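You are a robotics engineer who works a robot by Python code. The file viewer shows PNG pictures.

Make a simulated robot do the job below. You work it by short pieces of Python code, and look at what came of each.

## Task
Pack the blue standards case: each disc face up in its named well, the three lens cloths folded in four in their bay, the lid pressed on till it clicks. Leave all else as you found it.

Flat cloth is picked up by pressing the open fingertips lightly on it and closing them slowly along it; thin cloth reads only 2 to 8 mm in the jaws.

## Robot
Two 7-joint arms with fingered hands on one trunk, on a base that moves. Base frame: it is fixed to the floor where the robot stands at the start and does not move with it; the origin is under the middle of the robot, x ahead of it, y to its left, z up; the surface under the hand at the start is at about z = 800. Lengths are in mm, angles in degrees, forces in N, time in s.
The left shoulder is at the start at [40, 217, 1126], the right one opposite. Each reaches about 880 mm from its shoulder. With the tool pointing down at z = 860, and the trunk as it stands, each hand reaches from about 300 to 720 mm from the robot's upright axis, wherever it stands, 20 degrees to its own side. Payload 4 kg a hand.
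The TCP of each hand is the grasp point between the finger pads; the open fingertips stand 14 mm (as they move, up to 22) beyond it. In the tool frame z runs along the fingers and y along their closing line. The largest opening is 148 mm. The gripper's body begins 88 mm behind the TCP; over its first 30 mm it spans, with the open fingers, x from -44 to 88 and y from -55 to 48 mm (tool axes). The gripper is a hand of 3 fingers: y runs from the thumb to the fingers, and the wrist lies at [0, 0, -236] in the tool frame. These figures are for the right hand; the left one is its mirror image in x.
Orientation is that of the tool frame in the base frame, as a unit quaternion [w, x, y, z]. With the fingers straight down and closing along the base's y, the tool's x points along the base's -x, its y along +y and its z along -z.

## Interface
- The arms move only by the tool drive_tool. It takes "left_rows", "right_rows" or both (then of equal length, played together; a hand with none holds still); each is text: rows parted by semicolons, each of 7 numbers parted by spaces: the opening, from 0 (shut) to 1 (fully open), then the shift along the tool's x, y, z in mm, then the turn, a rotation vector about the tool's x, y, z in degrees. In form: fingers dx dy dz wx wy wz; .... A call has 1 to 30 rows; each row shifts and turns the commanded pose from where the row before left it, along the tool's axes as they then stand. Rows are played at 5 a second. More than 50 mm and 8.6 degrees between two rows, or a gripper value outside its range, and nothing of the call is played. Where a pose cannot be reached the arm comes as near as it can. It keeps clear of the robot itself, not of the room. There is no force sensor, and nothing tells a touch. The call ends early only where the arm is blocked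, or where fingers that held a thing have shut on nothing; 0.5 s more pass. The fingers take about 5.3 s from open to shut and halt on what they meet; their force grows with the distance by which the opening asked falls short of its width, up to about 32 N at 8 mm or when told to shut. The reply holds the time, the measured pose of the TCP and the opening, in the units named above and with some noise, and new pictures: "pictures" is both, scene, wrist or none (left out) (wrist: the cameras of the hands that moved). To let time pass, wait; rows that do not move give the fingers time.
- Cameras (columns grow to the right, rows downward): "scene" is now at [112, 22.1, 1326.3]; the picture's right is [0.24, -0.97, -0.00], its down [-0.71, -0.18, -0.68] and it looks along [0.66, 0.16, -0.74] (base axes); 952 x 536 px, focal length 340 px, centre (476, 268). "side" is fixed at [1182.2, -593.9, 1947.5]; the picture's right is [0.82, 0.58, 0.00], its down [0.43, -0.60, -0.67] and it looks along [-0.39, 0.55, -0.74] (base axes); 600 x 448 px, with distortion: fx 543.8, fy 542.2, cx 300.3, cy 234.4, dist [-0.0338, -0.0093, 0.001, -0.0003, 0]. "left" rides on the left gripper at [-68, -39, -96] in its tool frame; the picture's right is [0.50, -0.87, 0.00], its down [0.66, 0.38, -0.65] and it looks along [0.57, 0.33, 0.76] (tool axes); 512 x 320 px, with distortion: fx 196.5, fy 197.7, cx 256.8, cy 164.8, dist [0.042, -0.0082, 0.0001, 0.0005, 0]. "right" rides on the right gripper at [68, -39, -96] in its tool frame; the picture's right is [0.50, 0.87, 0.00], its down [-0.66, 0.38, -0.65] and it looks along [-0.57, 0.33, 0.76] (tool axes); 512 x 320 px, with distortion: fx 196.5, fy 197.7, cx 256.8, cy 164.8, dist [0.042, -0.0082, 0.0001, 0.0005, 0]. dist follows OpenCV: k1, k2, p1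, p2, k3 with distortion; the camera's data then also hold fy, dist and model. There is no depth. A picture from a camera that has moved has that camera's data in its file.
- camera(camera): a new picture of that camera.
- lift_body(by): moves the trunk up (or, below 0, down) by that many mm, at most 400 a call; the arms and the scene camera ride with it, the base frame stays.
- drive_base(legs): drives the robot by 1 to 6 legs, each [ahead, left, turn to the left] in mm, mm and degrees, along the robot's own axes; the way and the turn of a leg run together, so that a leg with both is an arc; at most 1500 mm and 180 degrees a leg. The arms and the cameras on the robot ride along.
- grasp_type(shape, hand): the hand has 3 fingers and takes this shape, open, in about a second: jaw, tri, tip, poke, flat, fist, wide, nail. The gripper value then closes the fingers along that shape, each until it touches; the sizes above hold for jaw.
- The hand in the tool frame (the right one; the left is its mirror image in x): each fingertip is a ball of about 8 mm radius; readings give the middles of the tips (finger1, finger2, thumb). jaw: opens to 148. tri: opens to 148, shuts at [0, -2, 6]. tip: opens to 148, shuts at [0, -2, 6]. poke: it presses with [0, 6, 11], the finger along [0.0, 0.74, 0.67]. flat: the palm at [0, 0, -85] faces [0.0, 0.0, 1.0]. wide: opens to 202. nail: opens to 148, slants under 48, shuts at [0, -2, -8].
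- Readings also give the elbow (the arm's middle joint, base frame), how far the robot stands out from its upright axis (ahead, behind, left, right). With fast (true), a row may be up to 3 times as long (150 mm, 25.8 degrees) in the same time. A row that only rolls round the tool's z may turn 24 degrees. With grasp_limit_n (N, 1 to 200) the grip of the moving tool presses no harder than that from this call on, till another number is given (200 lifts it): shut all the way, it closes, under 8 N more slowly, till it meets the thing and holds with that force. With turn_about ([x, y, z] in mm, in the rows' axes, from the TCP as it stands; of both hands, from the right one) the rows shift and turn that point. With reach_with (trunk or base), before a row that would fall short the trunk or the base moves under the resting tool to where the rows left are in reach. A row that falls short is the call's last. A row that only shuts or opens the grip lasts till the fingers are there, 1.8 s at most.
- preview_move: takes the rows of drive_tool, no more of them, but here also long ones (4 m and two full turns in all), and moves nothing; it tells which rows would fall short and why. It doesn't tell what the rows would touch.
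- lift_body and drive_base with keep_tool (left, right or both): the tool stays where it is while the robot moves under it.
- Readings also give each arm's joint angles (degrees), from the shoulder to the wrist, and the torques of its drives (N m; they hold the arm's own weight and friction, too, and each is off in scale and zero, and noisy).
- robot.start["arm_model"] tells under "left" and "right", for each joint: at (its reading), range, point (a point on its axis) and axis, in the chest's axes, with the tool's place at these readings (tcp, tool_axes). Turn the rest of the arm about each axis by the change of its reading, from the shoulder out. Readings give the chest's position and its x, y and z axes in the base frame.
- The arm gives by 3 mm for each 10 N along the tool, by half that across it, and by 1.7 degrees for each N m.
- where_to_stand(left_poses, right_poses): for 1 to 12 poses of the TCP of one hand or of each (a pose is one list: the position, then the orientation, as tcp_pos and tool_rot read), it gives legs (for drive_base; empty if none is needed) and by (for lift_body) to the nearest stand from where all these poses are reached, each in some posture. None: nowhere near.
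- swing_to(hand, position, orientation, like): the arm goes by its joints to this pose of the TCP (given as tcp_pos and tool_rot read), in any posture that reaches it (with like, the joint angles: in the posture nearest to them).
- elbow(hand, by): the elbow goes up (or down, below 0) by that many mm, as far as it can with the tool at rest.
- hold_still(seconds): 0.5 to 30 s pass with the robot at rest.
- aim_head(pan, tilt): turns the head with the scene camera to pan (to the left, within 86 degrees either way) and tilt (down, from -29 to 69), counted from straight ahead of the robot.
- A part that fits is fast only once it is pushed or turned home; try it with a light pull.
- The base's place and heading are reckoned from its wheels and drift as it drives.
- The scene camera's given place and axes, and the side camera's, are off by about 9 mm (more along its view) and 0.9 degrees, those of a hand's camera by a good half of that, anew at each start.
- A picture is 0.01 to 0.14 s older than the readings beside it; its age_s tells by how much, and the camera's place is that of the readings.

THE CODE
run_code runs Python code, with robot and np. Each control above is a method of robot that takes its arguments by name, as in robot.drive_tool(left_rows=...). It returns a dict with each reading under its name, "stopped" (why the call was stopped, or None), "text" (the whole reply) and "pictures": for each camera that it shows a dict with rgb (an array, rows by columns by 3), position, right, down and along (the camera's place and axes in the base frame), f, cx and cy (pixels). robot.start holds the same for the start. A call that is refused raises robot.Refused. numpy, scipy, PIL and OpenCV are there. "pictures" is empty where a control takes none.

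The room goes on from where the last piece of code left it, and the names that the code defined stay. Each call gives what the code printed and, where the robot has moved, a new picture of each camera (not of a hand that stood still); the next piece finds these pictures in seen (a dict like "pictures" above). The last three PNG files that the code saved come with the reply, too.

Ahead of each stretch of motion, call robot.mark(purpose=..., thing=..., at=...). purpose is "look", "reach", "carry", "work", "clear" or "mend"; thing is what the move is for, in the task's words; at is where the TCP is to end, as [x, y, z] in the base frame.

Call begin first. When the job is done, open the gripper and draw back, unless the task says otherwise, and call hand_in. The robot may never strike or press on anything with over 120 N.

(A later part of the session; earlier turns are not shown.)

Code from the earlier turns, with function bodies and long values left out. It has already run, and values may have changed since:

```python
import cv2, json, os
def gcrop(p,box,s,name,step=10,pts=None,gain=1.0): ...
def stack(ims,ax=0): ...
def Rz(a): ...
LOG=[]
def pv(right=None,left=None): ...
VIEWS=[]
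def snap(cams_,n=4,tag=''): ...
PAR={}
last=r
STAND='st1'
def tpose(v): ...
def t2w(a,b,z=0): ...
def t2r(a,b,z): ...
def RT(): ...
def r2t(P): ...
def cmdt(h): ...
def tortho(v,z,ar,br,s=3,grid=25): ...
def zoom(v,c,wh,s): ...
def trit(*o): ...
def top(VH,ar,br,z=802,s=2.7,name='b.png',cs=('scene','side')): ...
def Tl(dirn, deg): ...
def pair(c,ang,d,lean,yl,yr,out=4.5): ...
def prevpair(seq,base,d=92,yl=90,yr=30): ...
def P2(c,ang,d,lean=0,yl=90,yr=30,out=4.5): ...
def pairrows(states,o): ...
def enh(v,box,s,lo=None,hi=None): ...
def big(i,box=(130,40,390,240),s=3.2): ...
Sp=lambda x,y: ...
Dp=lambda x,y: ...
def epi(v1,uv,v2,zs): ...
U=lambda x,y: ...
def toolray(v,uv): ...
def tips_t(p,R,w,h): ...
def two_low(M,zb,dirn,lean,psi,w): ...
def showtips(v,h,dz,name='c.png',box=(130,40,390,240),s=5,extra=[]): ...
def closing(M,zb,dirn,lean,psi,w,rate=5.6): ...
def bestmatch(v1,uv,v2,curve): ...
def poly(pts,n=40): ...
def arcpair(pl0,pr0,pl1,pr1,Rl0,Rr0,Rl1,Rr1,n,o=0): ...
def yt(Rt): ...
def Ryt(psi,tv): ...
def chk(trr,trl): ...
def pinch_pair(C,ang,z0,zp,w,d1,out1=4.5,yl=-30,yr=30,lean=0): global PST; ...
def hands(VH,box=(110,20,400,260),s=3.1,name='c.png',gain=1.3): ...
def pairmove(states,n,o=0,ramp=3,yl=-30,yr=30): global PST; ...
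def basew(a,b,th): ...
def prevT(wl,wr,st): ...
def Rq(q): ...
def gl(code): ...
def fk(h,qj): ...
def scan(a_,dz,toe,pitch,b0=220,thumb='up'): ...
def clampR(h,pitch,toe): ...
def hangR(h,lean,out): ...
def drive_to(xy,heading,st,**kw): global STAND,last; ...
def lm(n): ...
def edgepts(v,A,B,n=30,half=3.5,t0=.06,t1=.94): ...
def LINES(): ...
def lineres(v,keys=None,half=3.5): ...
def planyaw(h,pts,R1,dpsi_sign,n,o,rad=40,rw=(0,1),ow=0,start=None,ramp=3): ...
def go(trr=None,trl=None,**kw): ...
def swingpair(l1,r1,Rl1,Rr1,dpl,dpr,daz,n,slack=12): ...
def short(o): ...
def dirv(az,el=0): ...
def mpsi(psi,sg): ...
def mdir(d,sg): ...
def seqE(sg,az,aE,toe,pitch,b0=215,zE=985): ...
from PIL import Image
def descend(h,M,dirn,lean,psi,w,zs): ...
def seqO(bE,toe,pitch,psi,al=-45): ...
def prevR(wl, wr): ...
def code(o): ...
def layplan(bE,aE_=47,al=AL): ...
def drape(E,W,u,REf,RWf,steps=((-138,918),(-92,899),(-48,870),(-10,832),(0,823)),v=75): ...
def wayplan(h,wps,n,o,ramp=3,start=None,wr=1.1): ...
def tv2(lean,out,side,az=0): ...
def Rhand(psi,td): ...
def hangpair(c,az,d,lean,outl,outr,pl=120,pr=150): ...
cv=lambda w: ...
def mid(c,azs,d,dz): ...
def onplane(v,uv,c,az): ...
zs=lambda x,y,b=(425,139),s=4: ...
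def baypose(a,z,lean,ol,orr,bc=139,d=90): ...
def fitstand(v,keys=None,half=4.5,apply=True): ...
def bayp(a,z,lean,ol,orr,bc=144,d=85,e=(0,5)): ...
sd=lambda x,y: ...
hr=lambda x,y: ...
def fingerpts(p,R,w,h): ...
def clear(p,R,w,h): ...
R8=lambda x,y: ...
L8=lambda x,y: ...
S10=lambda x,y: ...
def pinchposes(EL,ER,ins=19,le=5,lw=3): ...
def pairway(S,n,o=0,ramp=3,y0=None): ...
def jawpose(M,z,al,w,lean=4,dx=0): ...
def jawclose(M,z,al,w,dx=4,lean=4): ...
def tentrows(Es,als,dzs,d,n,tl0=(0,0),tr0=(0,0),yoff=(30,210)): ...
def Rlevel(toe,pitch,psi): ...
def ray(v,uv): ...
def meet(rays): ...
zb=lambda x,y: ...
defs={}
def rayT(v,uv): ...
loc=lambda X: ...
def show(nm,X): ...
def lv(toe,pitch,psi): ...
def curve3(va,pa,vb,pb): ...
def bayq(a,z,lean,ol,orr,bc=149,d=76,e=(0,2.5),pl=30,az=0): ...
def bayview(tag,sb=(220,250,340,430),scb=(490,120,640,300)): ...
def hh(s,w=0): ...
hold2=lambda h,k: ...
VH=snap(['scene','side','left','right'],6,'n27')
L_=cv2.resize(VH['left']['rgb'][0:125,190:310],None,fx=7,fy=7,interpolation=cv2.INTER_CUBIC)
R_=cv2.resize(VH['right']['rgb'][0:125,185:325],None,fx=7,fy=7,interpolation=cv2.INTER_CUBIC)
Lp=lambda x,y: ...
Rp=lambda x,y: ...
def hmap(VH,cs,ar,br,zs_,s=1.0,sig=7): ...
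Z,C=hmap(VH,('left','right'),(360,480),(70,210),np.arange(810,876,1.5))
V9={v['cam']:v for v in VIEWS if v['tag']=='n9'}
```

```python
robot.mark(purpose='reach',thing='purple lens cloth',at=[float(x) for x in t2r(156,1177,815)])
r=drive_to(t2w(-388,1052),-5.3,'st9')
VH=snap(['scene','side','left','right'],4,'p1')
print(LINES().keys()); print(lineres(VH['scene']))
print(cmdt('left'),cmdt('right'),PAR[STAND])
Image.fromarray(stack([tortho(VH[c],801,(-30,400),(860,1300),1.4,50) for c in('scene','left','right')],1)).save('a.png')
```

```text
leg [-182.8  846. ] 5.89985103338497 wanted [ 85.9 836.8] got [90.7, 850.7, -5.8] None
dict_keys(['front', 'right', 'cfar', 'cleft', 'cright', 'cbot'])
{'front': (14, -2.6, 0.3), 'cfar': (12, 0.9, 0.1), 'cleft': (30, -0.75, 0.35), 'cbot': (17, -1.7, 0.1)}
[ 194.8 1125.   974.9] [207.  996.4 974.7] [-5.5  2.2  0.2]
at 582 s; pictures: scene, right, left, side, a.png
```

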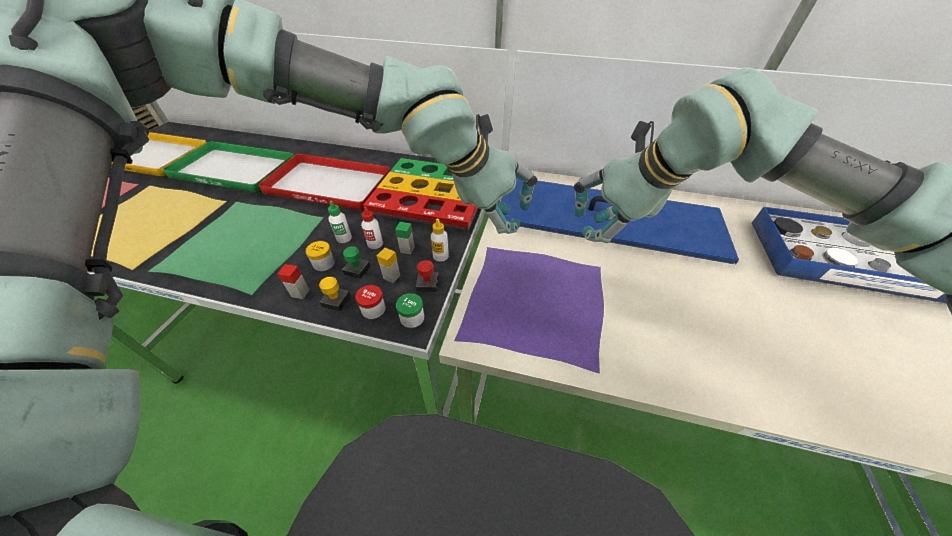

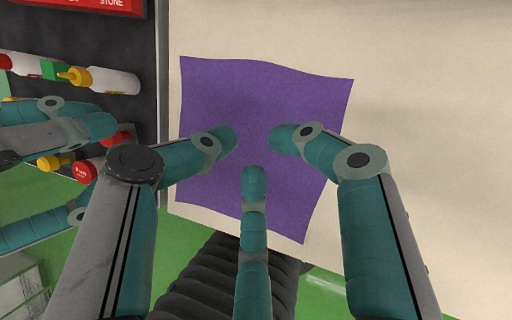

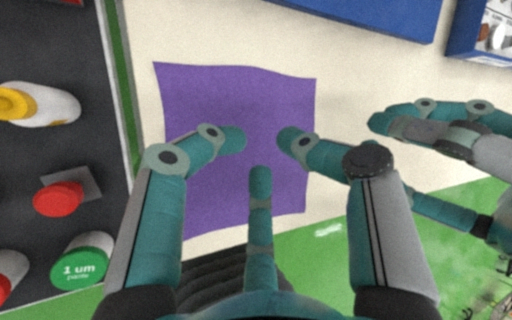

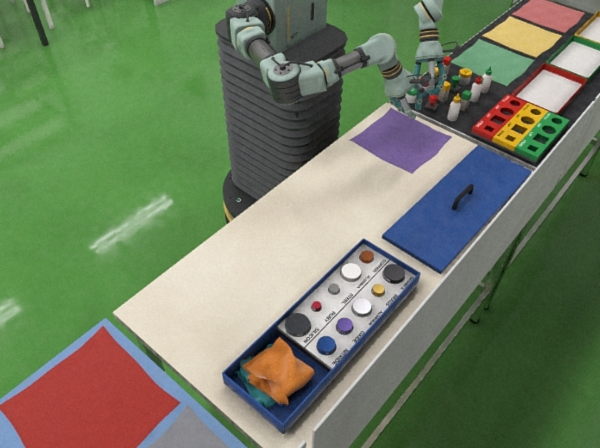

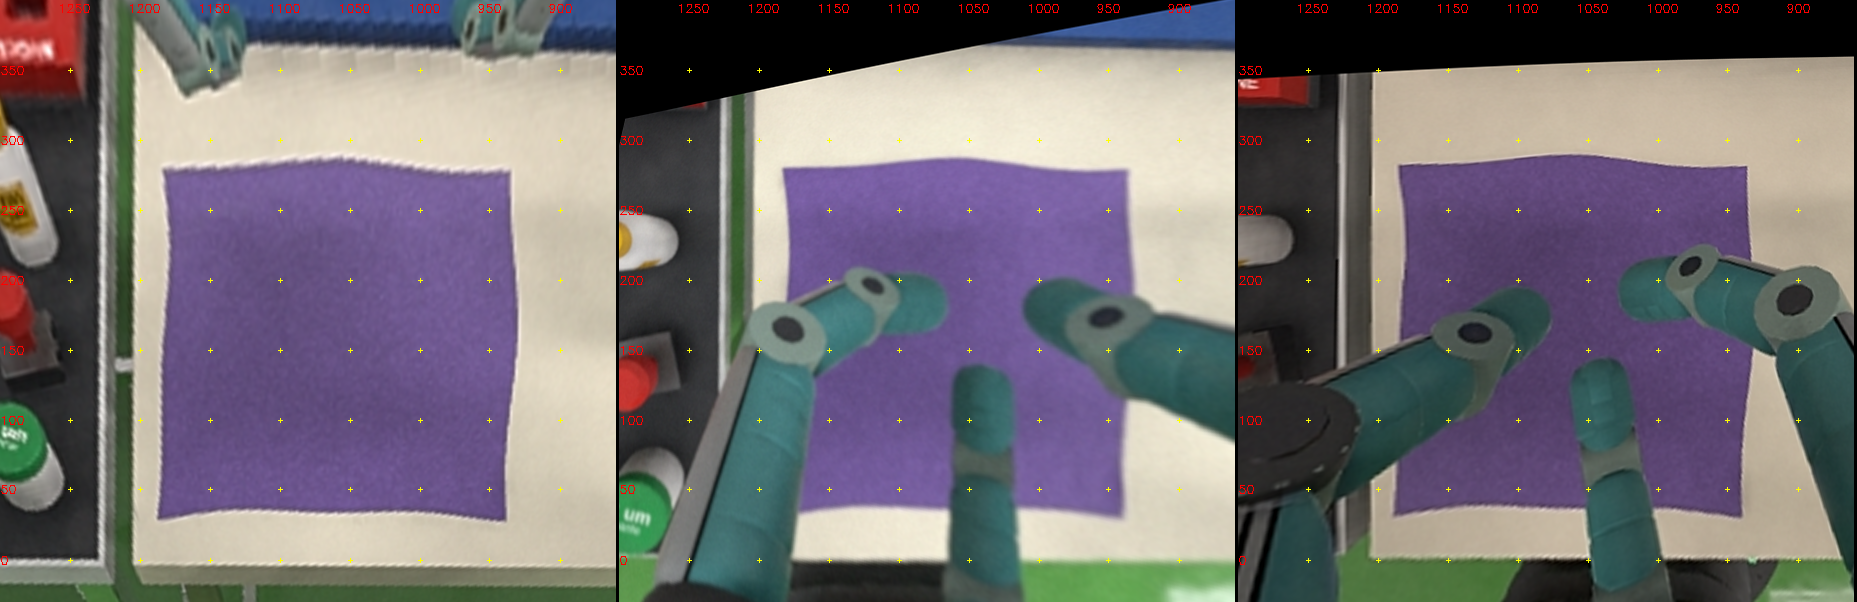

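```python
PAR[STAND]=PAR[STAND]+np.r_[(Rz(-5.3)@[0,-5.5,0])[:2],0]
def purple(im): 
    im=im.astype(int); return (im[...,2]>im[...,1]+25)&(im[...,0]>im[...,1]+8)
ims=[]
for c in('scene','left','right'):
    im=tortho(VH[c],801.5,(0,320),(890,1230),3,0); m=purple(im); ims.append(tortho(VH[c],801.5,(-10,320),(890,1230),1.8,50))
    o_=[]
    for a in(36,80,120,156,200,240,276):
        row_=np.where(m[int((320-a)*3)])[0]
        o_.append((a,round(1230-row_.min()/3,1),round(1230-row_.max()/3,1)) if len(row_) else (a,))
    print(c,o_)
    o_=[]
    for b in(1172,1155,1110,1055,1000,945,937):
        col=np.where(m[:,int((1230-b)*3)])[0]
        o_.append((b,round(320-col.max()/3,1),round(320-col.min()/3,1)) if len(col) else (b,))
    print('   ',o_)
Image.fromarray(stack(ims,1)).save('a.png')
print(cmdt('left'),cmdt('right'))
print('stamp',trit((VH['left'],(58,199)),(VH['right'],(83,171))),'bottle',trit((VH['scene'],(439,217)),(VH['right'],(57,75))))
print(defs['seqE']);print(defs['seqO'])
```

```text
scene [(36, np.float64(1180.7), np.float64(934.3)), (80, np.float64(1178.3), np.float64(934.0)), (120, np.float64(1178.0), np.float64(930.0)), (156, np.float64(1177.0), np.float64(926.3)), (200, np.float64(1173.0), np.float64(927.7)), (240, np.float64(1173.3), np.float64(931.0)), (276, np.float64(1175.3), np.float64(934.0))]
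    [(1172, np.float64(31.3), np.float64(277.7)), (1155, np.float64(34.3), np.float64(278.3)), (1110, np.float64(37.0), np.float64(281.0)), (1055, np.float64(35.0), np.float64(285.3)), (1000, np.float64(35.7), np.float64(278.7)), (945, np.float64(30.0), np.float64(275.7)), (937, np.float64(29.0), np.float64(276.7))]
left [(36, np.float64(1165.0), np.float64(936.3)), (80, np.float64(1158.7), np.float64(936.3)), (120, np.float64(1153.0), np.float64(945.7)), (156, np.float64(1112.0), np.float64(993.3)), (200, np.float64(1173.7), np.float64(928.3)), (240, np.float64(1173.3), np.float64(932.0)), (276, np.float64(1177.3), np.float64(932.3))]
    [(1172, np.float64(185.3), np.float64(280.3)), (1155, np.float64(36.3), np.float64(280.3)), (1110, np.float64(39.3), np.float64(282.7)), (1055, np.float64(135.3), np.float64(287.0)), (1000, np.float64(38.0), np.float64(280.7)), (945, np.float64(32.3), np.float64(278.0)), (937, np.float64(33.7), np.float64(278.7))]
right [(36, np.float64(1180.3), np.float64(936.3)), (80, np.float64(1166.0), np.float64(935.7)), (120, np.float64(1111.0), np.float64(931.7)), (156, np.float64(1076.7), np.float64(936.7)), (200, np.float64(1175.0), np.float64(1023.7)), (240, np.float64(1174.3), np.float64(931.0)), (276, np.float64(1178.3), np.float64(931.7))]
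    [(1172, np.float64(35.7), np.float64(282.0)), (1155, np.float64(38.3), np.float64(282.3)), (1110, np.float64(41.0), np.float64(284.7)), (1055, np.float64(38.7), np.float64(289.0)), (1000, np.float64(49.3), np.float64(283.0)), (945, np.float64(34.0), np.float64(280.7)), (937, np.float64(33.3), np.float64(280.7))]
[ 194.8 1119.5  974.9] [207.  990.9 974.7]
stamp (array([ 140.2, 1239.8,  911. ]), np.float64(28.6)) bottle (array([ 228.6, 1266.4,  906.2]), np.float64(0.1))
[('code135', 'def seqE(sg,az,aE,toe,pitch,b0=215,zE=985):\n    YW=[((262,b0,880),Tl(180,12)@down(90)),((262,b0,816),Tl(180,12)@down(90)),((262,b0,960),Tl(180,14)@down(90))]\n    YE=[((45,b0,z),down(mpsi(150,sg))) for z in(880,816,960)]\n    E=np.array([aE,b0+15*sg,zE]); Wp=E+170*dirv(mdir(az,sg)); Wp[2]=850\n    RE=Tl(mdir(250,sg),15)@down(mpsi(150+az,sg)); RW=Tl(mdir(150,sg),20)@down(mpsi(90+az,sg))\n    Gk=E+[0,0,-105]; Rc=Rz(-toe*sg)@Tl(180,90-pitch)@down(mpsi(180,sg))\n    wW=YW+[(Wp,RW),(Wp+[-10,70*sg,60],RW),(Gk+[20,170*sg,20],Tl(mdir(120,sg),45)@down(mpsi(110,sg))),(Gk-50*Rc[:,2],Rc),(Gk,Rc)]\n    wE=YE+[(E,RE)]*5\n    return (wW,wE) if sg>0 else (wE,wW)')]
[('code149', 'def seqO(bE,toe,pitch,psi,al=-45):\n    E=np.array([49,bE,823.]); W=E+210*dirv(al); P=E+[-64,-59,-20]\n    RE=Tl(al+90,15)@down(30+al); RW=Tl(170,10)@down(90+al)\n    Rc=Rz(toe)@Tl(180,90-pitch)@down(psi)\n    st=-115*dirv(al+90)+[0,0,105]\n    wl=[((117,200,962),RE2),(E+st,down(30+al))]+[(E,RE)]*5\n    wr=[((270,150,950),Tl(215,15)@down(80)),(W+st,down(90+al)),(W,RW),(W+[-20,-30,80],Tl(200,15)@down(80)),(P-90*Rc[:,2]+[30,-40,90],Rz(toe/2)@Tl(200,45)@down((psi+80)/2)),(P-50*Rc[:,2],Rc),(P,Rc)]\n    return wl,wr')]
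at 582 s; pictures: a.png
```

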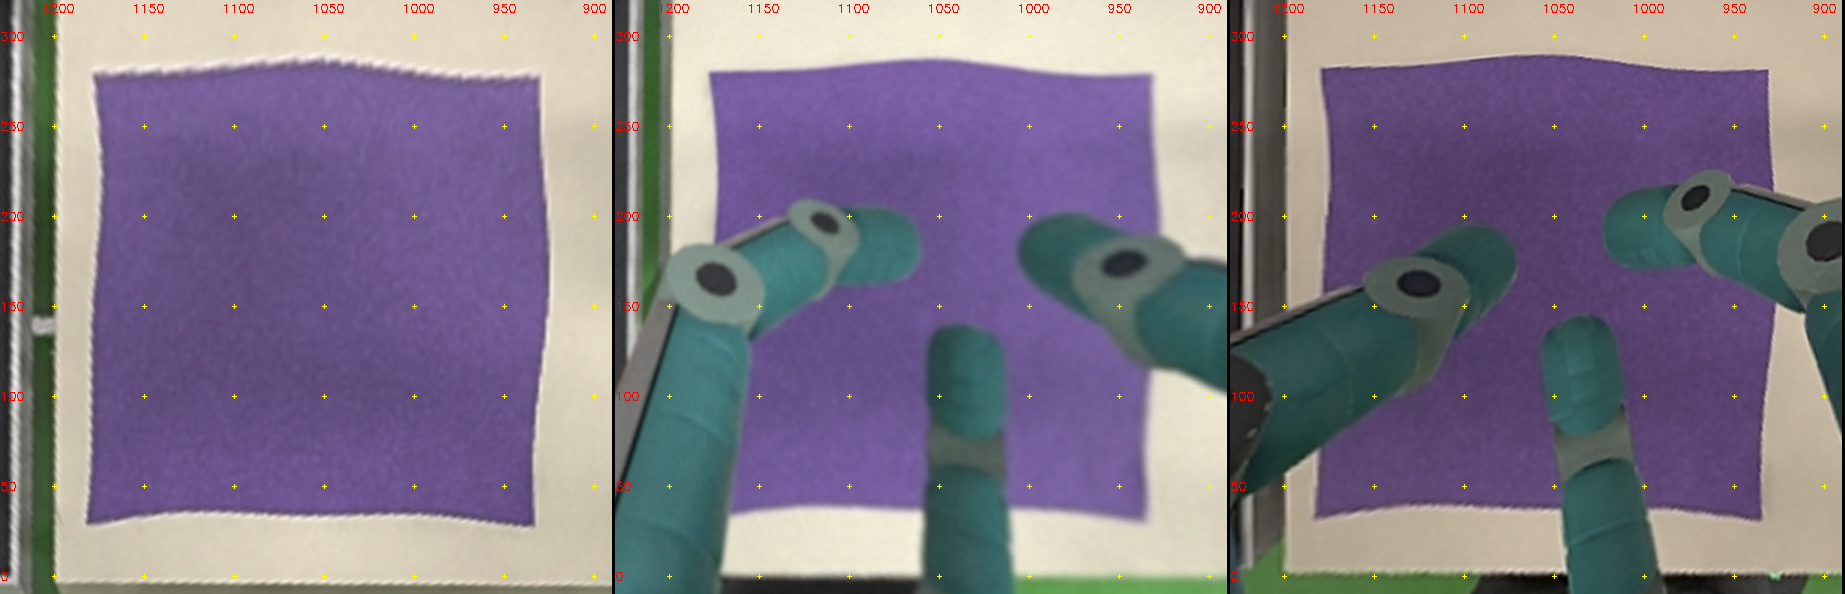

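```python
def lg(r):
    out=f"{r['time']:.0f} "
    for h in('left','right'):
        if h+'_tcp_pos' in r:
            R=Rq(r[h+'_tool_rot']) ; ps,tv=yt(Rz(5.3+0)@R)
            out+=f"| {h[0]} {np.round(r[h+'_tcp_pos'],1).tolist()} psi{ps:.0f} tv{np.round(tv,1).tolist()} w{r[h+'_grip_width']} "
    return out
for r in LOG:
    if 'time' in r and 250<r['time']<505 and min(r['left_tcp_pos'][2],r['right_tcp_pos'][2])<830: print(lg(r))
```

```text
347 | l [433.9, -172.2, 822.2] psi-0 tv[-4.2, -11.1] w0.0 | r [642.3, -190.3, 825.0] psi-180 tv[-15.9, -18.0] w0.0 
354 | l [409.2, -89.4, 820.9] psi36 tv[1.4, 0.1] w50.1 | r [648.0, -86.7, 823.3] psi96 tv[-11.8, -1.4] w50.1 
359 | l [420.7, -89.1, 815.9] psi36 tv[1.4, 0.2] w1.1 | r [635.1, -86.6, 817.9] psi96 tv[-12.0, -1.5] w0.0 
368 | l [502.4, -54.3, 961.8] psi45 tv[-4.9, 14.0] w1.1 | r [664.4, -64.2, 828.6] psi95 tv[-16.2, -11.4] w0.0 
377 | l [440.9, 34.6, 822.8] psi-12 tv[10.1, 10.9] w0.8 | r [583.2, -120.3, 823.4] psi48 tv[3.5, 9.1] w0.0 
384 | l [440.7, 33.7, 822.8] psi-12 tv[10.1, 10.9] w0.8 | r [340.6, -62.8, 813.9] psi-153 tv[-42.2, -66.0] w49.0 
390 | l [440.8, 34.0, 822.9] psi-12 tv[10.1, 10.9] w0.8 | r [372.9, -20.5, 808.1] psi-153 tv[-42.2, -66.0] w0.0 
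448 | l [614.4, 632.9, 822.9] psi-63 tv[-0.4, -4.9] w49.6 | r [578.2, 389.6, 822.1] psi117 tv[0.2, 3.0] w48.2 
454 | l [614.2, 620.2, 817.1] psi-63 tv[-0.5, -5.0] w0.0 | r [580.2, 400.4, 816.8] psi117 tv[-0.0, 3.0] w0.0 
459 | l [616.4, 603.0, 824.0] psi-93 tv[-0.2, -3.6] w32.2 | r [580.5, 402.7, 839.7] psi117 tv[0.2, 3.0] w0.0 
464 | l [619.3, 597.0, 816.8] psi-93 tv[-0.6, -3.9] w0.0 | r [580.2, 402.6, 839.8] psi117 tv[0.2, 3.0] w0.0 
473 | l [613.8, 619.2, 815.8] psi-62 tv[-0.3, -3.6] w0.8 | r [580.8, 402.9, 861.5] psi117 tv[0.2, 3.0] w0.0
at 582 s; pictures: none, as the robot has not moved
```

```python
for r in LOG:
    if 'time' in r and (464<r['time']<500 or 355<r['time']<392): print(lg(r))
print([ (k,globals()[k]) for k in ('ML','MR','M','zb','w','al','AL','AL0') if k in globals()])
```

```text
359 | l [420.7, -89.1, 815.9] psi36 tv[1.4, 0.2] w1.1 | r [635.1, -86.6, 817.9] psi96 tv[-12.0, -1.5] w0.0 
364 | l [464.7, -45.6, 961.5] psi48 tv[-1.7, 5.6] w1.1 | r [670.8, 1.6, 957.3] psi108 tv[-16.4, -4.6] w0.0 
368 | l [502.4, -54.3, 961.8] psi45 tv[-4.9, 14.0] w1.1 | r [664.4, -64.2, 828.6] psi95 tv[-16.2, -11.4] w0.0 
372 | l [334.4, -64.3, 942.0] psi-12 tv[0.2, -0.0] w0.8 | r [477.0, -218.8, 941.9] psi48 tv[-5.5, -2.3] w0.0 
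377 | l [440.9, 34.6, 822.8] psi-12 tv[10.1, 10.9] w0.8 | r [583.2, -120.3, 823.4] psi48 tv[3.5, 9.1] w0.0 
384 | l [440.7, 33.7, 822.8] psi-12 tv[10.1, 10.9] w0.8 | r [340.6, -62.8, 813.9] psi-153 tv[-42.2, -66.0] w49.0 
390 | l [440.8, 34.0, 822.9] psi-12 tv[10.1, 10.9] w0.8 | r [372.9, -20.5, 808.1] psi-153 tv[-42.2, -66.0] w0.0 
466 | l [618.4, 596.2, 860.7] psi-93 tv[-0.3, -3.8] w0.0 | r [581.0, 402.7, 861.4] psi117 tv[0.2, 3.0] w0.0 
473 | l [613.8, 619.2, 815.8] psi-62 tv[-0.3, -3.6] w0.8 | r [580.8, 402.9, 861.5] psi117 tv[0.2, 3.0] w0.0 
479 | l [382.5, 493.7, 939.6] psi-12 tv[0.2, -0.0] w0.8 | r [530.9, 333.6, 944.0] psi168 tv[-0.1, -0.1] w0.0 
483 | l [511.1, 536.6, 1124.8] psi-50 tv[1.9, -11.8] w0.6 | r [502.1, 376.9, 939.7] psi145 tv[-5.9, -67.7] w30.0 
489 | l [506.9, 556.0, 1268.0] psi-50 tv[1.8, -11.9] w0.6 | r [518.9, 474.8, 996.9] psi165 tv[29.5, -112.0] w30.0 
491 | l [507.2, 557.2, 1267.2] psi-50 tv[1.8, -11.9] w0.6 | r [508.2, 528.9, 1043.2] psi177 tv[56.9, -111.4] w38.9 
495 | l [507.2, 557.1, 1267.3] psi-50 tv[1.8, -11.9] w0.6 | r [503.4, 530.6, 1052.6] psi177 tv[56.7, -111.5] w0.0 
[('M', (452.5, 164.5)), ('zb', <function <lambda> at 0x7f7537f89120>), ('w', 0), ('al', np.float64(59.44633520870171)), ('AL', -42)]
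at 582 s; pictures: none, as the robot has not moved
```

```python
al,ML,MR,_,_=pinchposes((157,1177.5),(156,927),ins=19)
W0=65; aL=(al,3.5,30+al,W0); aR=(al+180,3.5,210+al,W0)
pL,RL=two_low(ML,807,*aL); pR,RR_=two_low(MR,807,*aR); print(al,ML,MR,pL,pR)
print(tips_t(pL,RL,W0,'left').round(1),tips_t(pR,RR_,W0,'right').round(1))
S=[(((178,1148,920),-15,(135,14)),((185,960,920),136,(200,12))),
   ((pL+[1,-3,34],30+al+4,(al,1.5)),(pR+[1,2,34],210+al+1,(al+180,2))),
   ((pL,30+al,(al,3.5)),(pR,210+al,(al+180,3.5)))]
trr,trl=pairway(S,20,o=W0/148,ramp=4)
chk(trr,trl)
OBS=[((229,1266),18,906),((150,1277),27,865),((60,1272),24,860)]
def obsclear(tr,h,w):
    m=1e9
    for o_,p,R in tr:
        X,rad=fingerpts(r2t(p),RT().T@R,w,h); X=np.vstack([X,r2t(p)+(RT().T@R)@[0,0,-112]]); rad=np.r_[rad,56]
        for c,r_,zt in OBS: m=min(m,(np.hypot(np.maximum(np.linalg.norm(X[:,:2]-c,axis=1)-r_,0),np.maximum(X[:,2]-zt,0))-rad).min())
    return round(m,1)
print('clearance to neighbours',obsclear(trl,'left',W0))
print(pv(trr,trl))
```

```text
-90.22872445172517 [ 156.9 1158.5] [156.1 946. ] [ 157.  1178.3  823.2] [156.  926.2 823.2]
[[ 157.2 1219.1  819.7]
 [ 192.  1158.4  816. ]
 [ 121.9 1158.6  816. ]] [[155.8 885.4 819.7]
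 [121.  946.1 816. ]
 [191.1 945.9 816. ]]
right max step 11.8 max turn 4.1 20
left max step 11.0 max turn 8.2 20
dist [131. 135. 141. 148. 157. 165. 174. 183. 191. 201. 212. 222. 232. 240. 246. 249. 251. 252. 252. 252.]
clearance to neighbours 3.8
every row is in reach
at 582 s; pictures: scene, side
```

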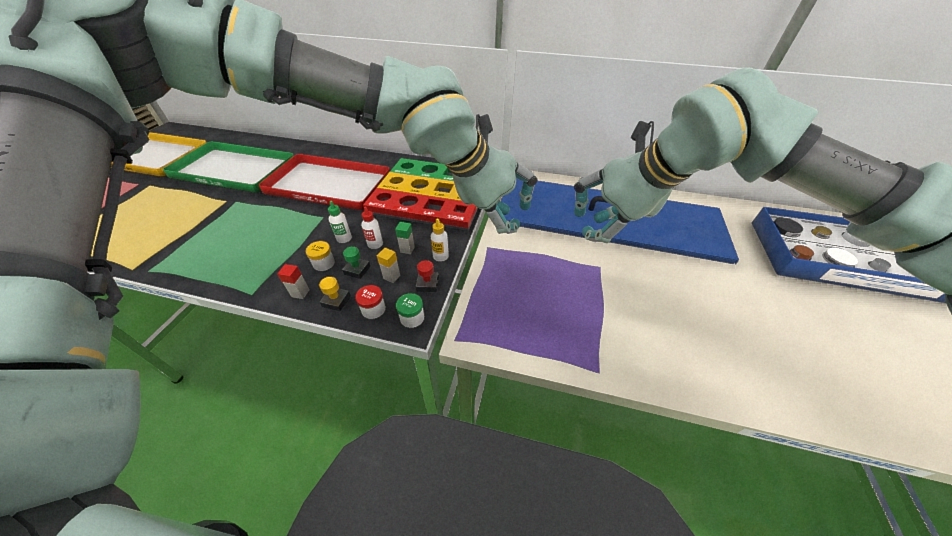

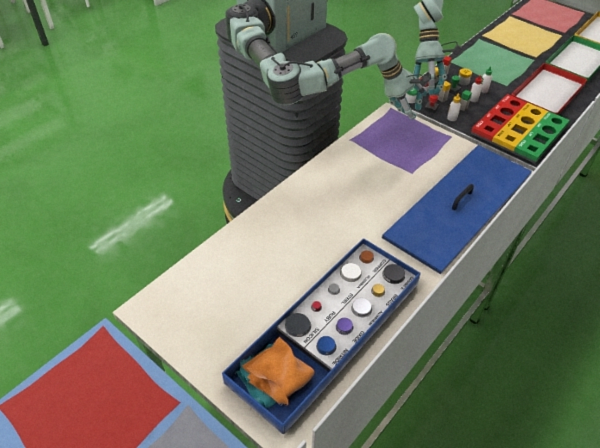

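```python
V27={v['cam']:v for v in VIEWS if v['tag']=='n27'}
gcrop(VH['left'],(0,70,150,240),6,'a.png',gain=1.1)
gcrop(VH['scene'],(400,210,470,300),10,'b.png',gain=1.1,step=5)
print('top',trit((V27['side'],(433,96)),(V9['scene'],(295.5,241))),trit((VH['scene'],(425.3,266)),(V27['side'],(433,96))),trit((VH['scene'],(425.3,266)),(VH['left'],(53,199))))
Image.fromarray(stack([tortho(VH[c],857,(90,270),(1190,1330),4,25) for c in('scene','left')],1)).save('c.png')
```

```text
top (array([ 143.3, 1267.9,  855.1]), np.float64(0.5)) (array([ 142.3, 1269.5,  852.8]), np.float64(0.2)) (array([ 144.8, 1271.7,  850.9]), np.float64(1.5))
at 582 s; pictures: a.png, b.png, c.png
```

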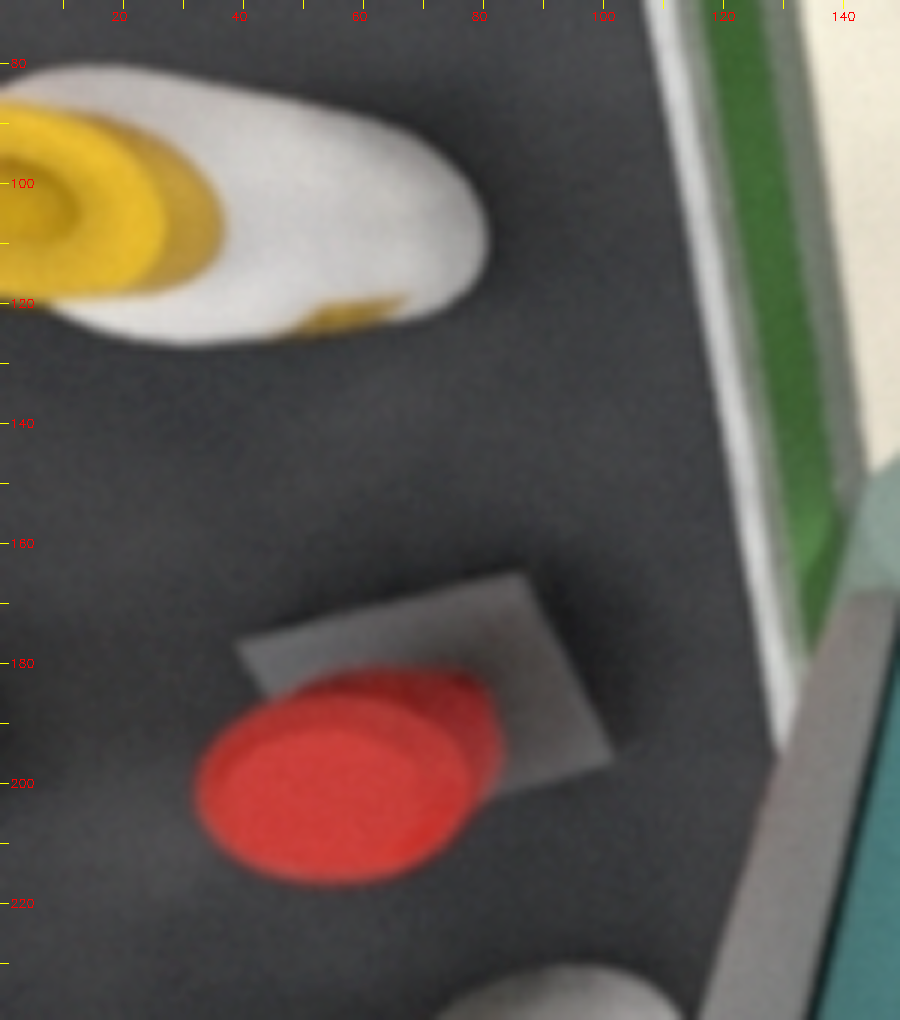

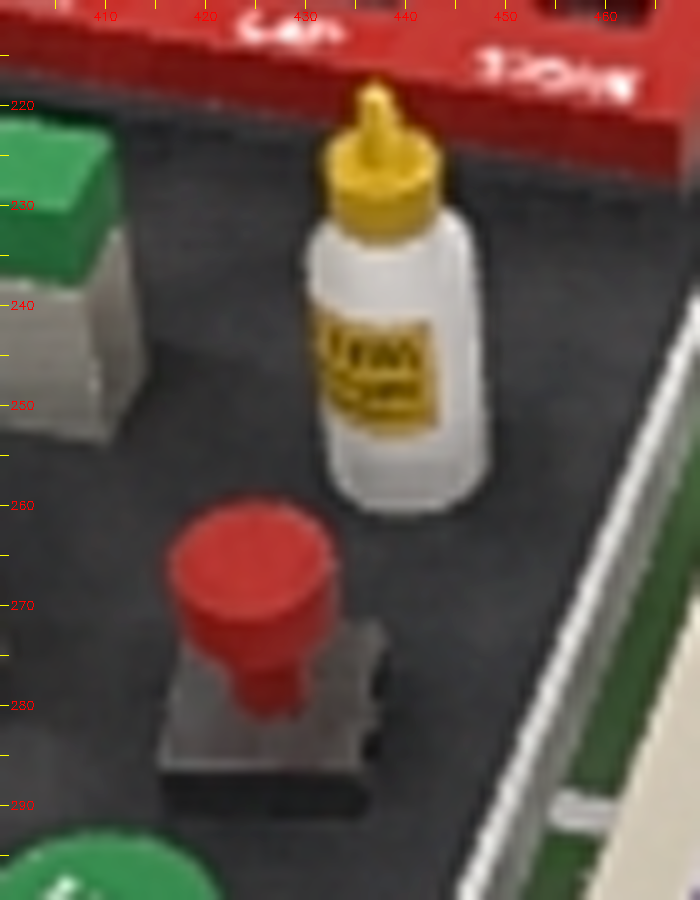

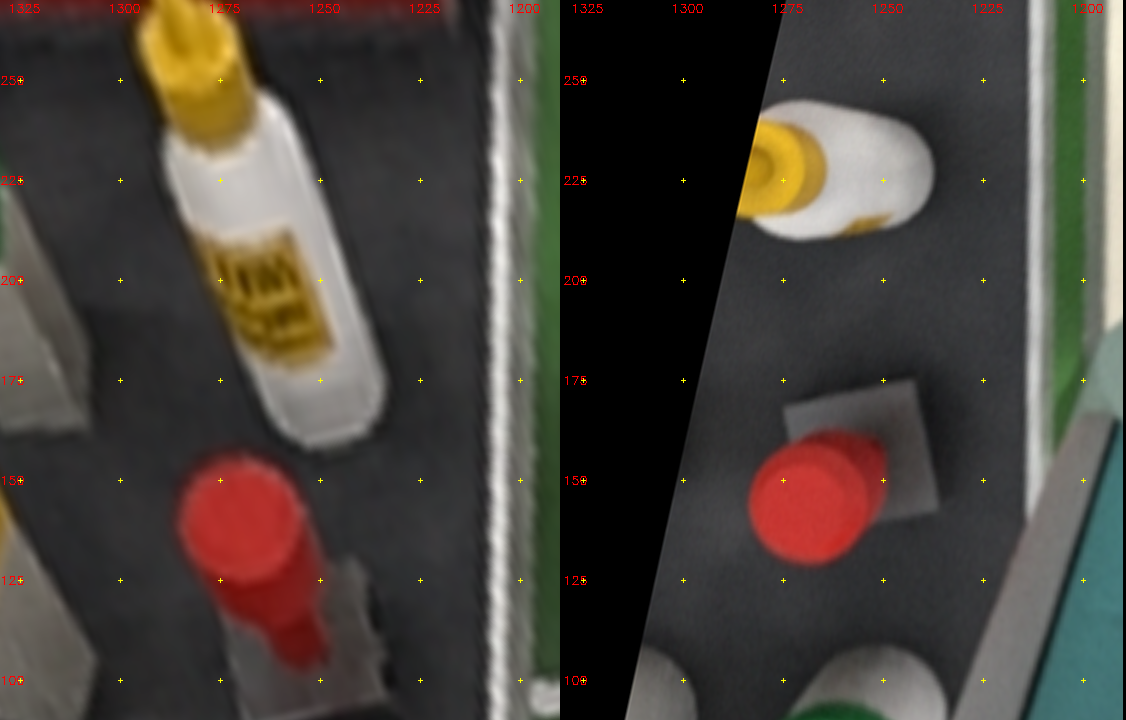

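```python
OBS=[((229,1267),18,906),((143.5,1270),15.5,855),((146,1272),26,813),((60,1272),24,860)]
al,ML,MR,_,_=pinchposes((157,1177.5),(156,927),ins=20)
pL,RL=two_low(ML,807,*aL); pR,RR_=two_low(MR,807,*aR)
S=[(((178,1146,920),-15,(135,14)),((185,960,920),136,(200,12))),
   ((pL+[1,-6,34],30+al+4,(al,2.5)),(pR+[1,2,34],210+al+1,(al+180,2))),
   ((pL,30+al,(al,3.5)),(pR,210+al,(al+180,3.5)))]
trr,trl=pairway(S,20,o=W0/148,ramp=4)
chk(trr,trl); print('clearance to neighbours',obsclear(trl,'left',W0))
robot.mark(purpose='reach',thing='purple lens cloth',at=[float(x) for x in trl[-1][1]])
r=go(trr,trl)
VH=snap(['scene','side','left','right'],4,'p2')
gcrop(VH['scene'],(390,190,680,380),4,'a.png',gain=1.1)
hands(VH,(90,20,430,300),2.7)
ims=[]
for h in('left','right'):
    pp,RR=tpose(VH[h]); T=np.array([r2t(x) for x in np.array(last[h+'_fingertips'])@RR.T+pp]); print(h,T.round(1).tolist())
Image.fromarray(stack([tortho(VH['left'],801.5,(10,300),(1060,1260),2.6),tortho(VH['right'],801.5,(10,300),(860,1060),2.6)],1)).save('b.png')
```

```text
right max step 11.8 max turn 4.1 20
left max step 11.2 max turn 8.2 20
dist [131. 135. 140. 148. 156. 164. 173. 181. 190. 199. 208. 218. 227. 235. 241. 244. 247. 249. 250. 250.]
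clearance to neighbours 13.6
right t 586.6 tcp [615.4 666.2 823. ] err [-0.5  0.4 -0.2] [-0.1  0.2 -0.1] w 64.4 tips [[35.2, 20.1, 6.2], [-35.0, 19.5, 5.5], [-0.7, -40.7, 5.8]] q [85, 24, -94, 86, -129, 106, -2]
left t 586.6 tcp [640.9 915.2 822.8] err [-0.   0.4 -0.4] [-0.2 -0.   0.2] w 63.8 tips [[-34.8, 19.6, 6.9], [35.4, 20.1, 5.8], [0.2, -40.0, 6.2]] q [105, 18, -127, 86, -94, 73, -110]
["left joints allow a turn about the tool's z of: [60.0, -310.0]", "right joints allow a turn about the tool's z of: [190.0, -180.0]"]
left [[189.4, 1157.7, 814.8], [154.8, 1218.6, 819.5], [120.3, 1158.2, 815.6]]
right [[156.8, 887.2, 819.2], [122.5, 948.4, 816.4], [191.8, 948.4, 815.7]]
at 587 s; pictures: scene, right, left, side, a.png, c.png, b.png
```

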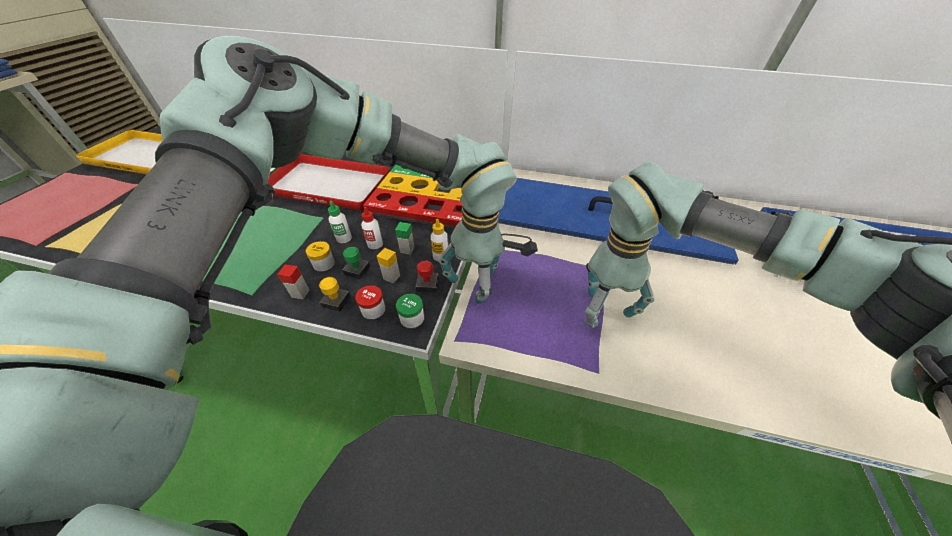

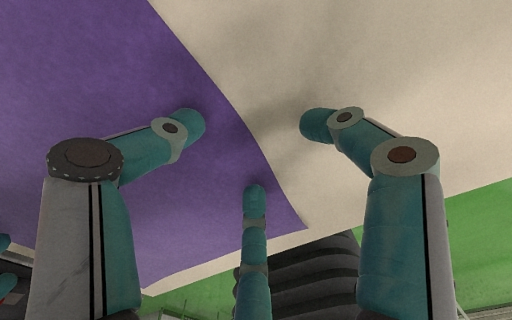

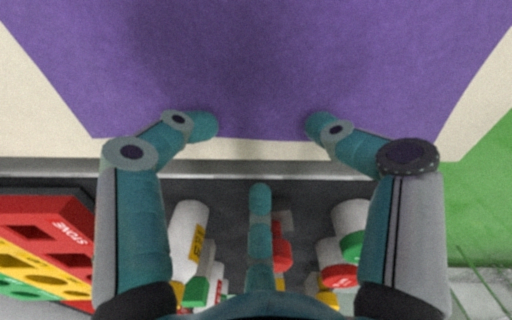

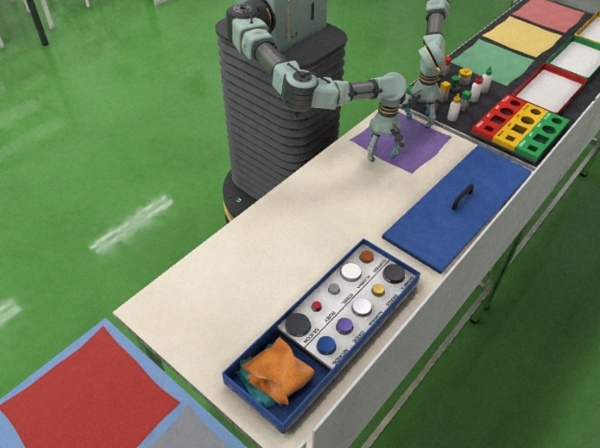

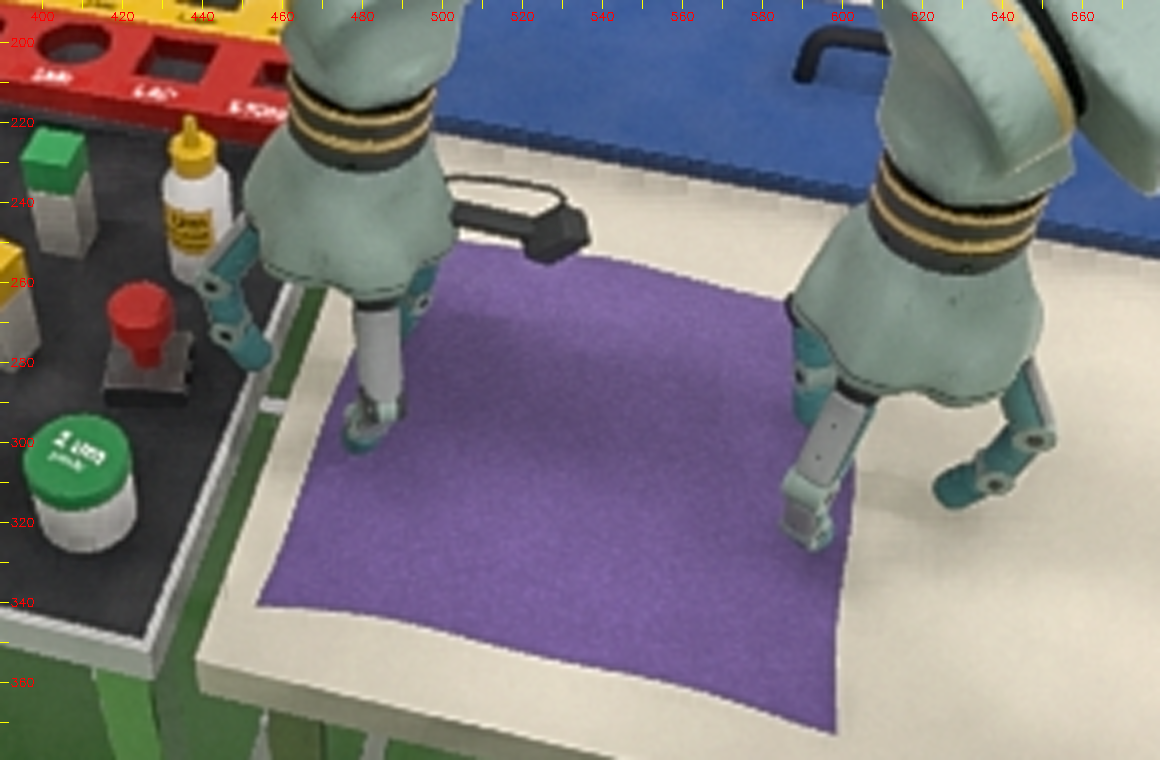

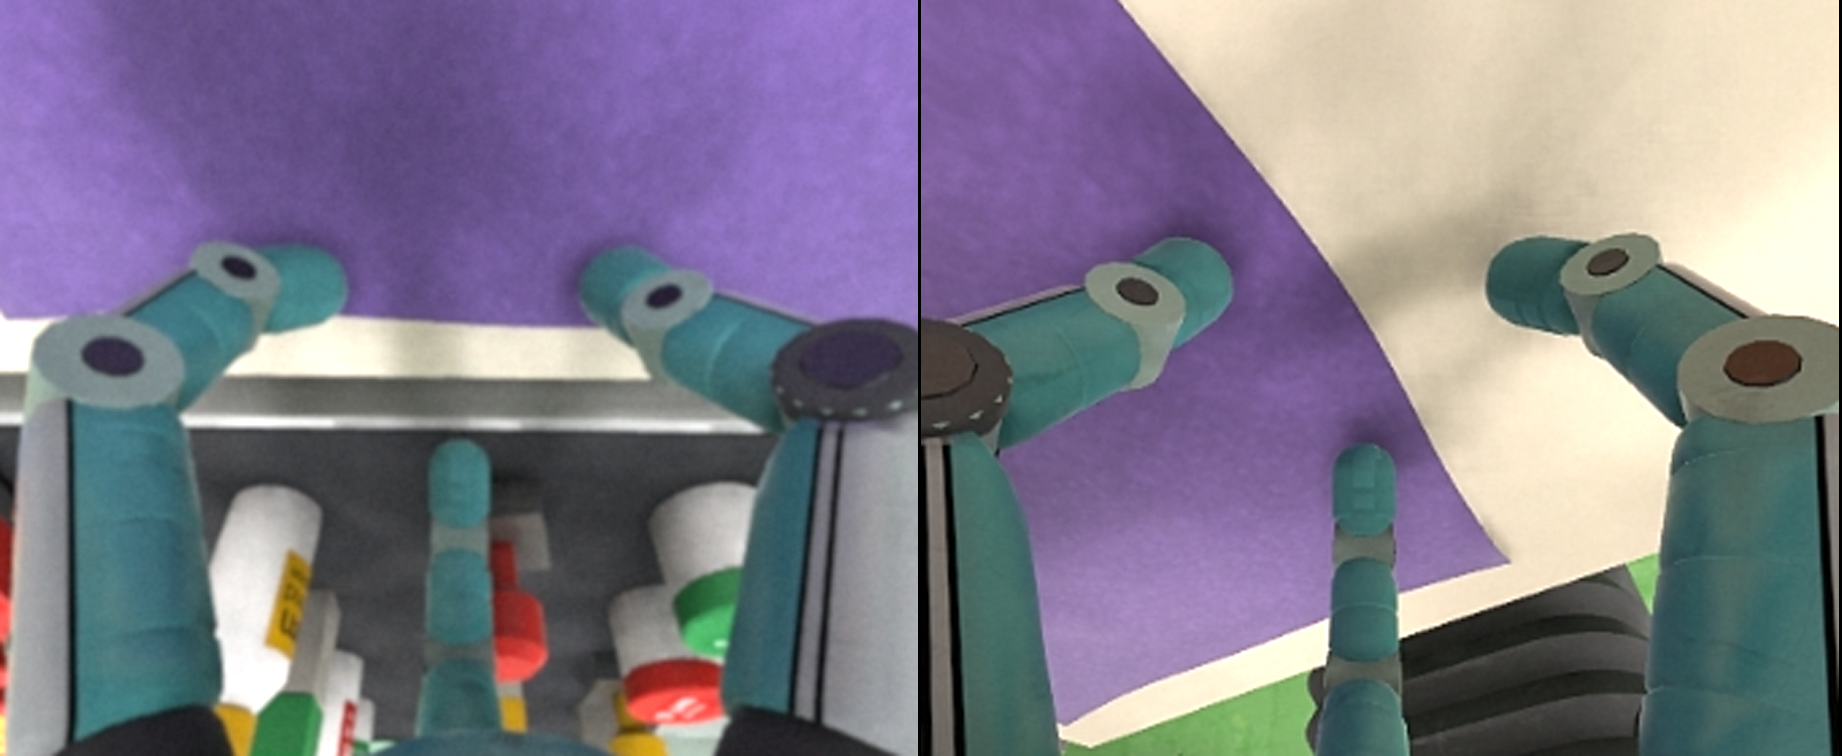

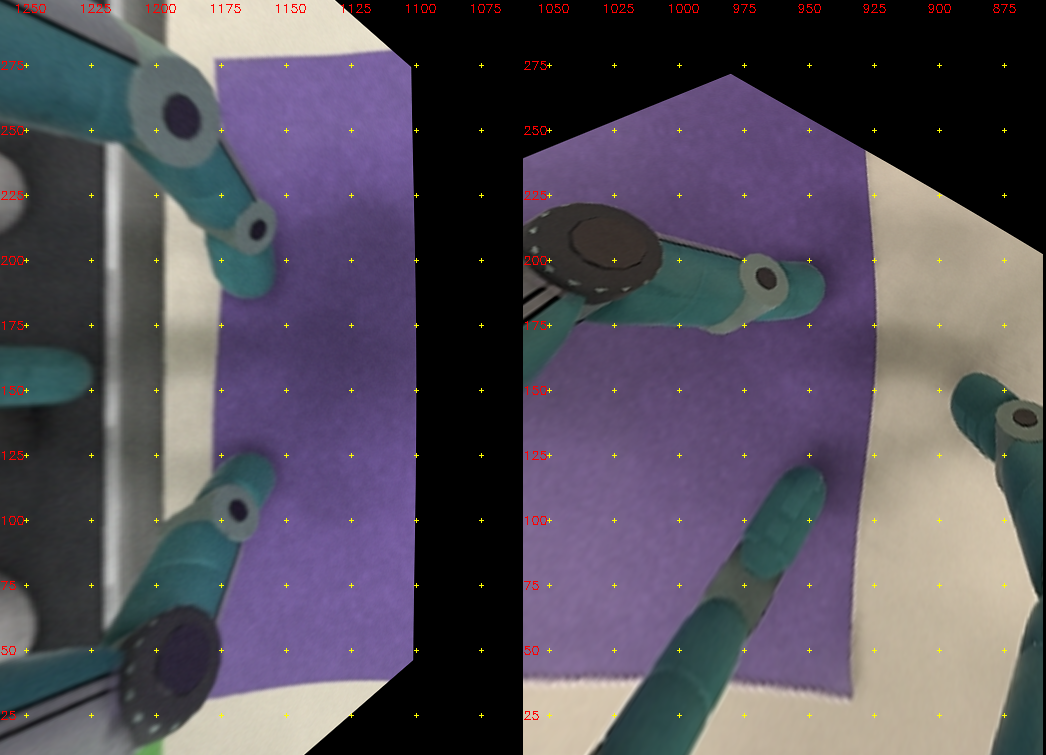

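```python
MR=MR+[-0.5,-2]
ZB=798.5
trl=descend('left',ML,*aL,(803.5,800.3,ZB,ZB))+closing(ML,ZB,*aL)
trr=descend('right',MR,*aR,(803.5,800.3,ZB,ZB))+closing(MR,ZB,*aR)
chk(trr,trl)
robot.mark(purpose='reach',thing='purple lens cloth',at=[float(x) for x in trl[-1][1]])
r=go(trr,trl,grasp_limit_n=13.5)
VH=snap(['scene','side','left','right'],4,'p3')
gcrop(VH['scene'],(420,220,660,380),5,'a.png',gain=1.2)
gcrop(VH['side'],(340,90,460,185),9,'b.png',gain=1.2)
hands(VH,(110,20,400,260),3.1)
```

```text
right max step 4.1 max turn 0.0 17
left max step 3.5 max turn 0.0 17
dist [252. 252. 252. 252. 251. 248. 245. 242. 240. 237. 234. 231. 228. 226. 223. 220. 220.]
right t 594.3 tcp [616.9 680.4 816.7] err [0.  0.4 3. ] [-0.2  0.1 -0.1] w 0.0 tips [[4.9, 6.3, 7.6], [-10.1, 5.9, 6.2], [0.5, -3.1, 7.5]] q [84, 22, -94, 84, -130, 105, -1]
left t 594.3 tcp [640. 899. 817.] err [0.7 0.4 3.3] [-0.2 -0.3  0.3] w 0.0 tips [[-2.8, 3.3, 6.8], [5.5, -3.3, 8.2], [0.4, -11.7, 6.2]] q [103, 16, -126, 85, -94, 73, -109]
["left joints allow a turn about the tool's z of: [60.0, -310.0]", "right joints allow a turn about the tool's z of: [190.0, -180.0]"]
at 595 s; pictures: scene, right, left, side, a.png, b.png, c.png
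```

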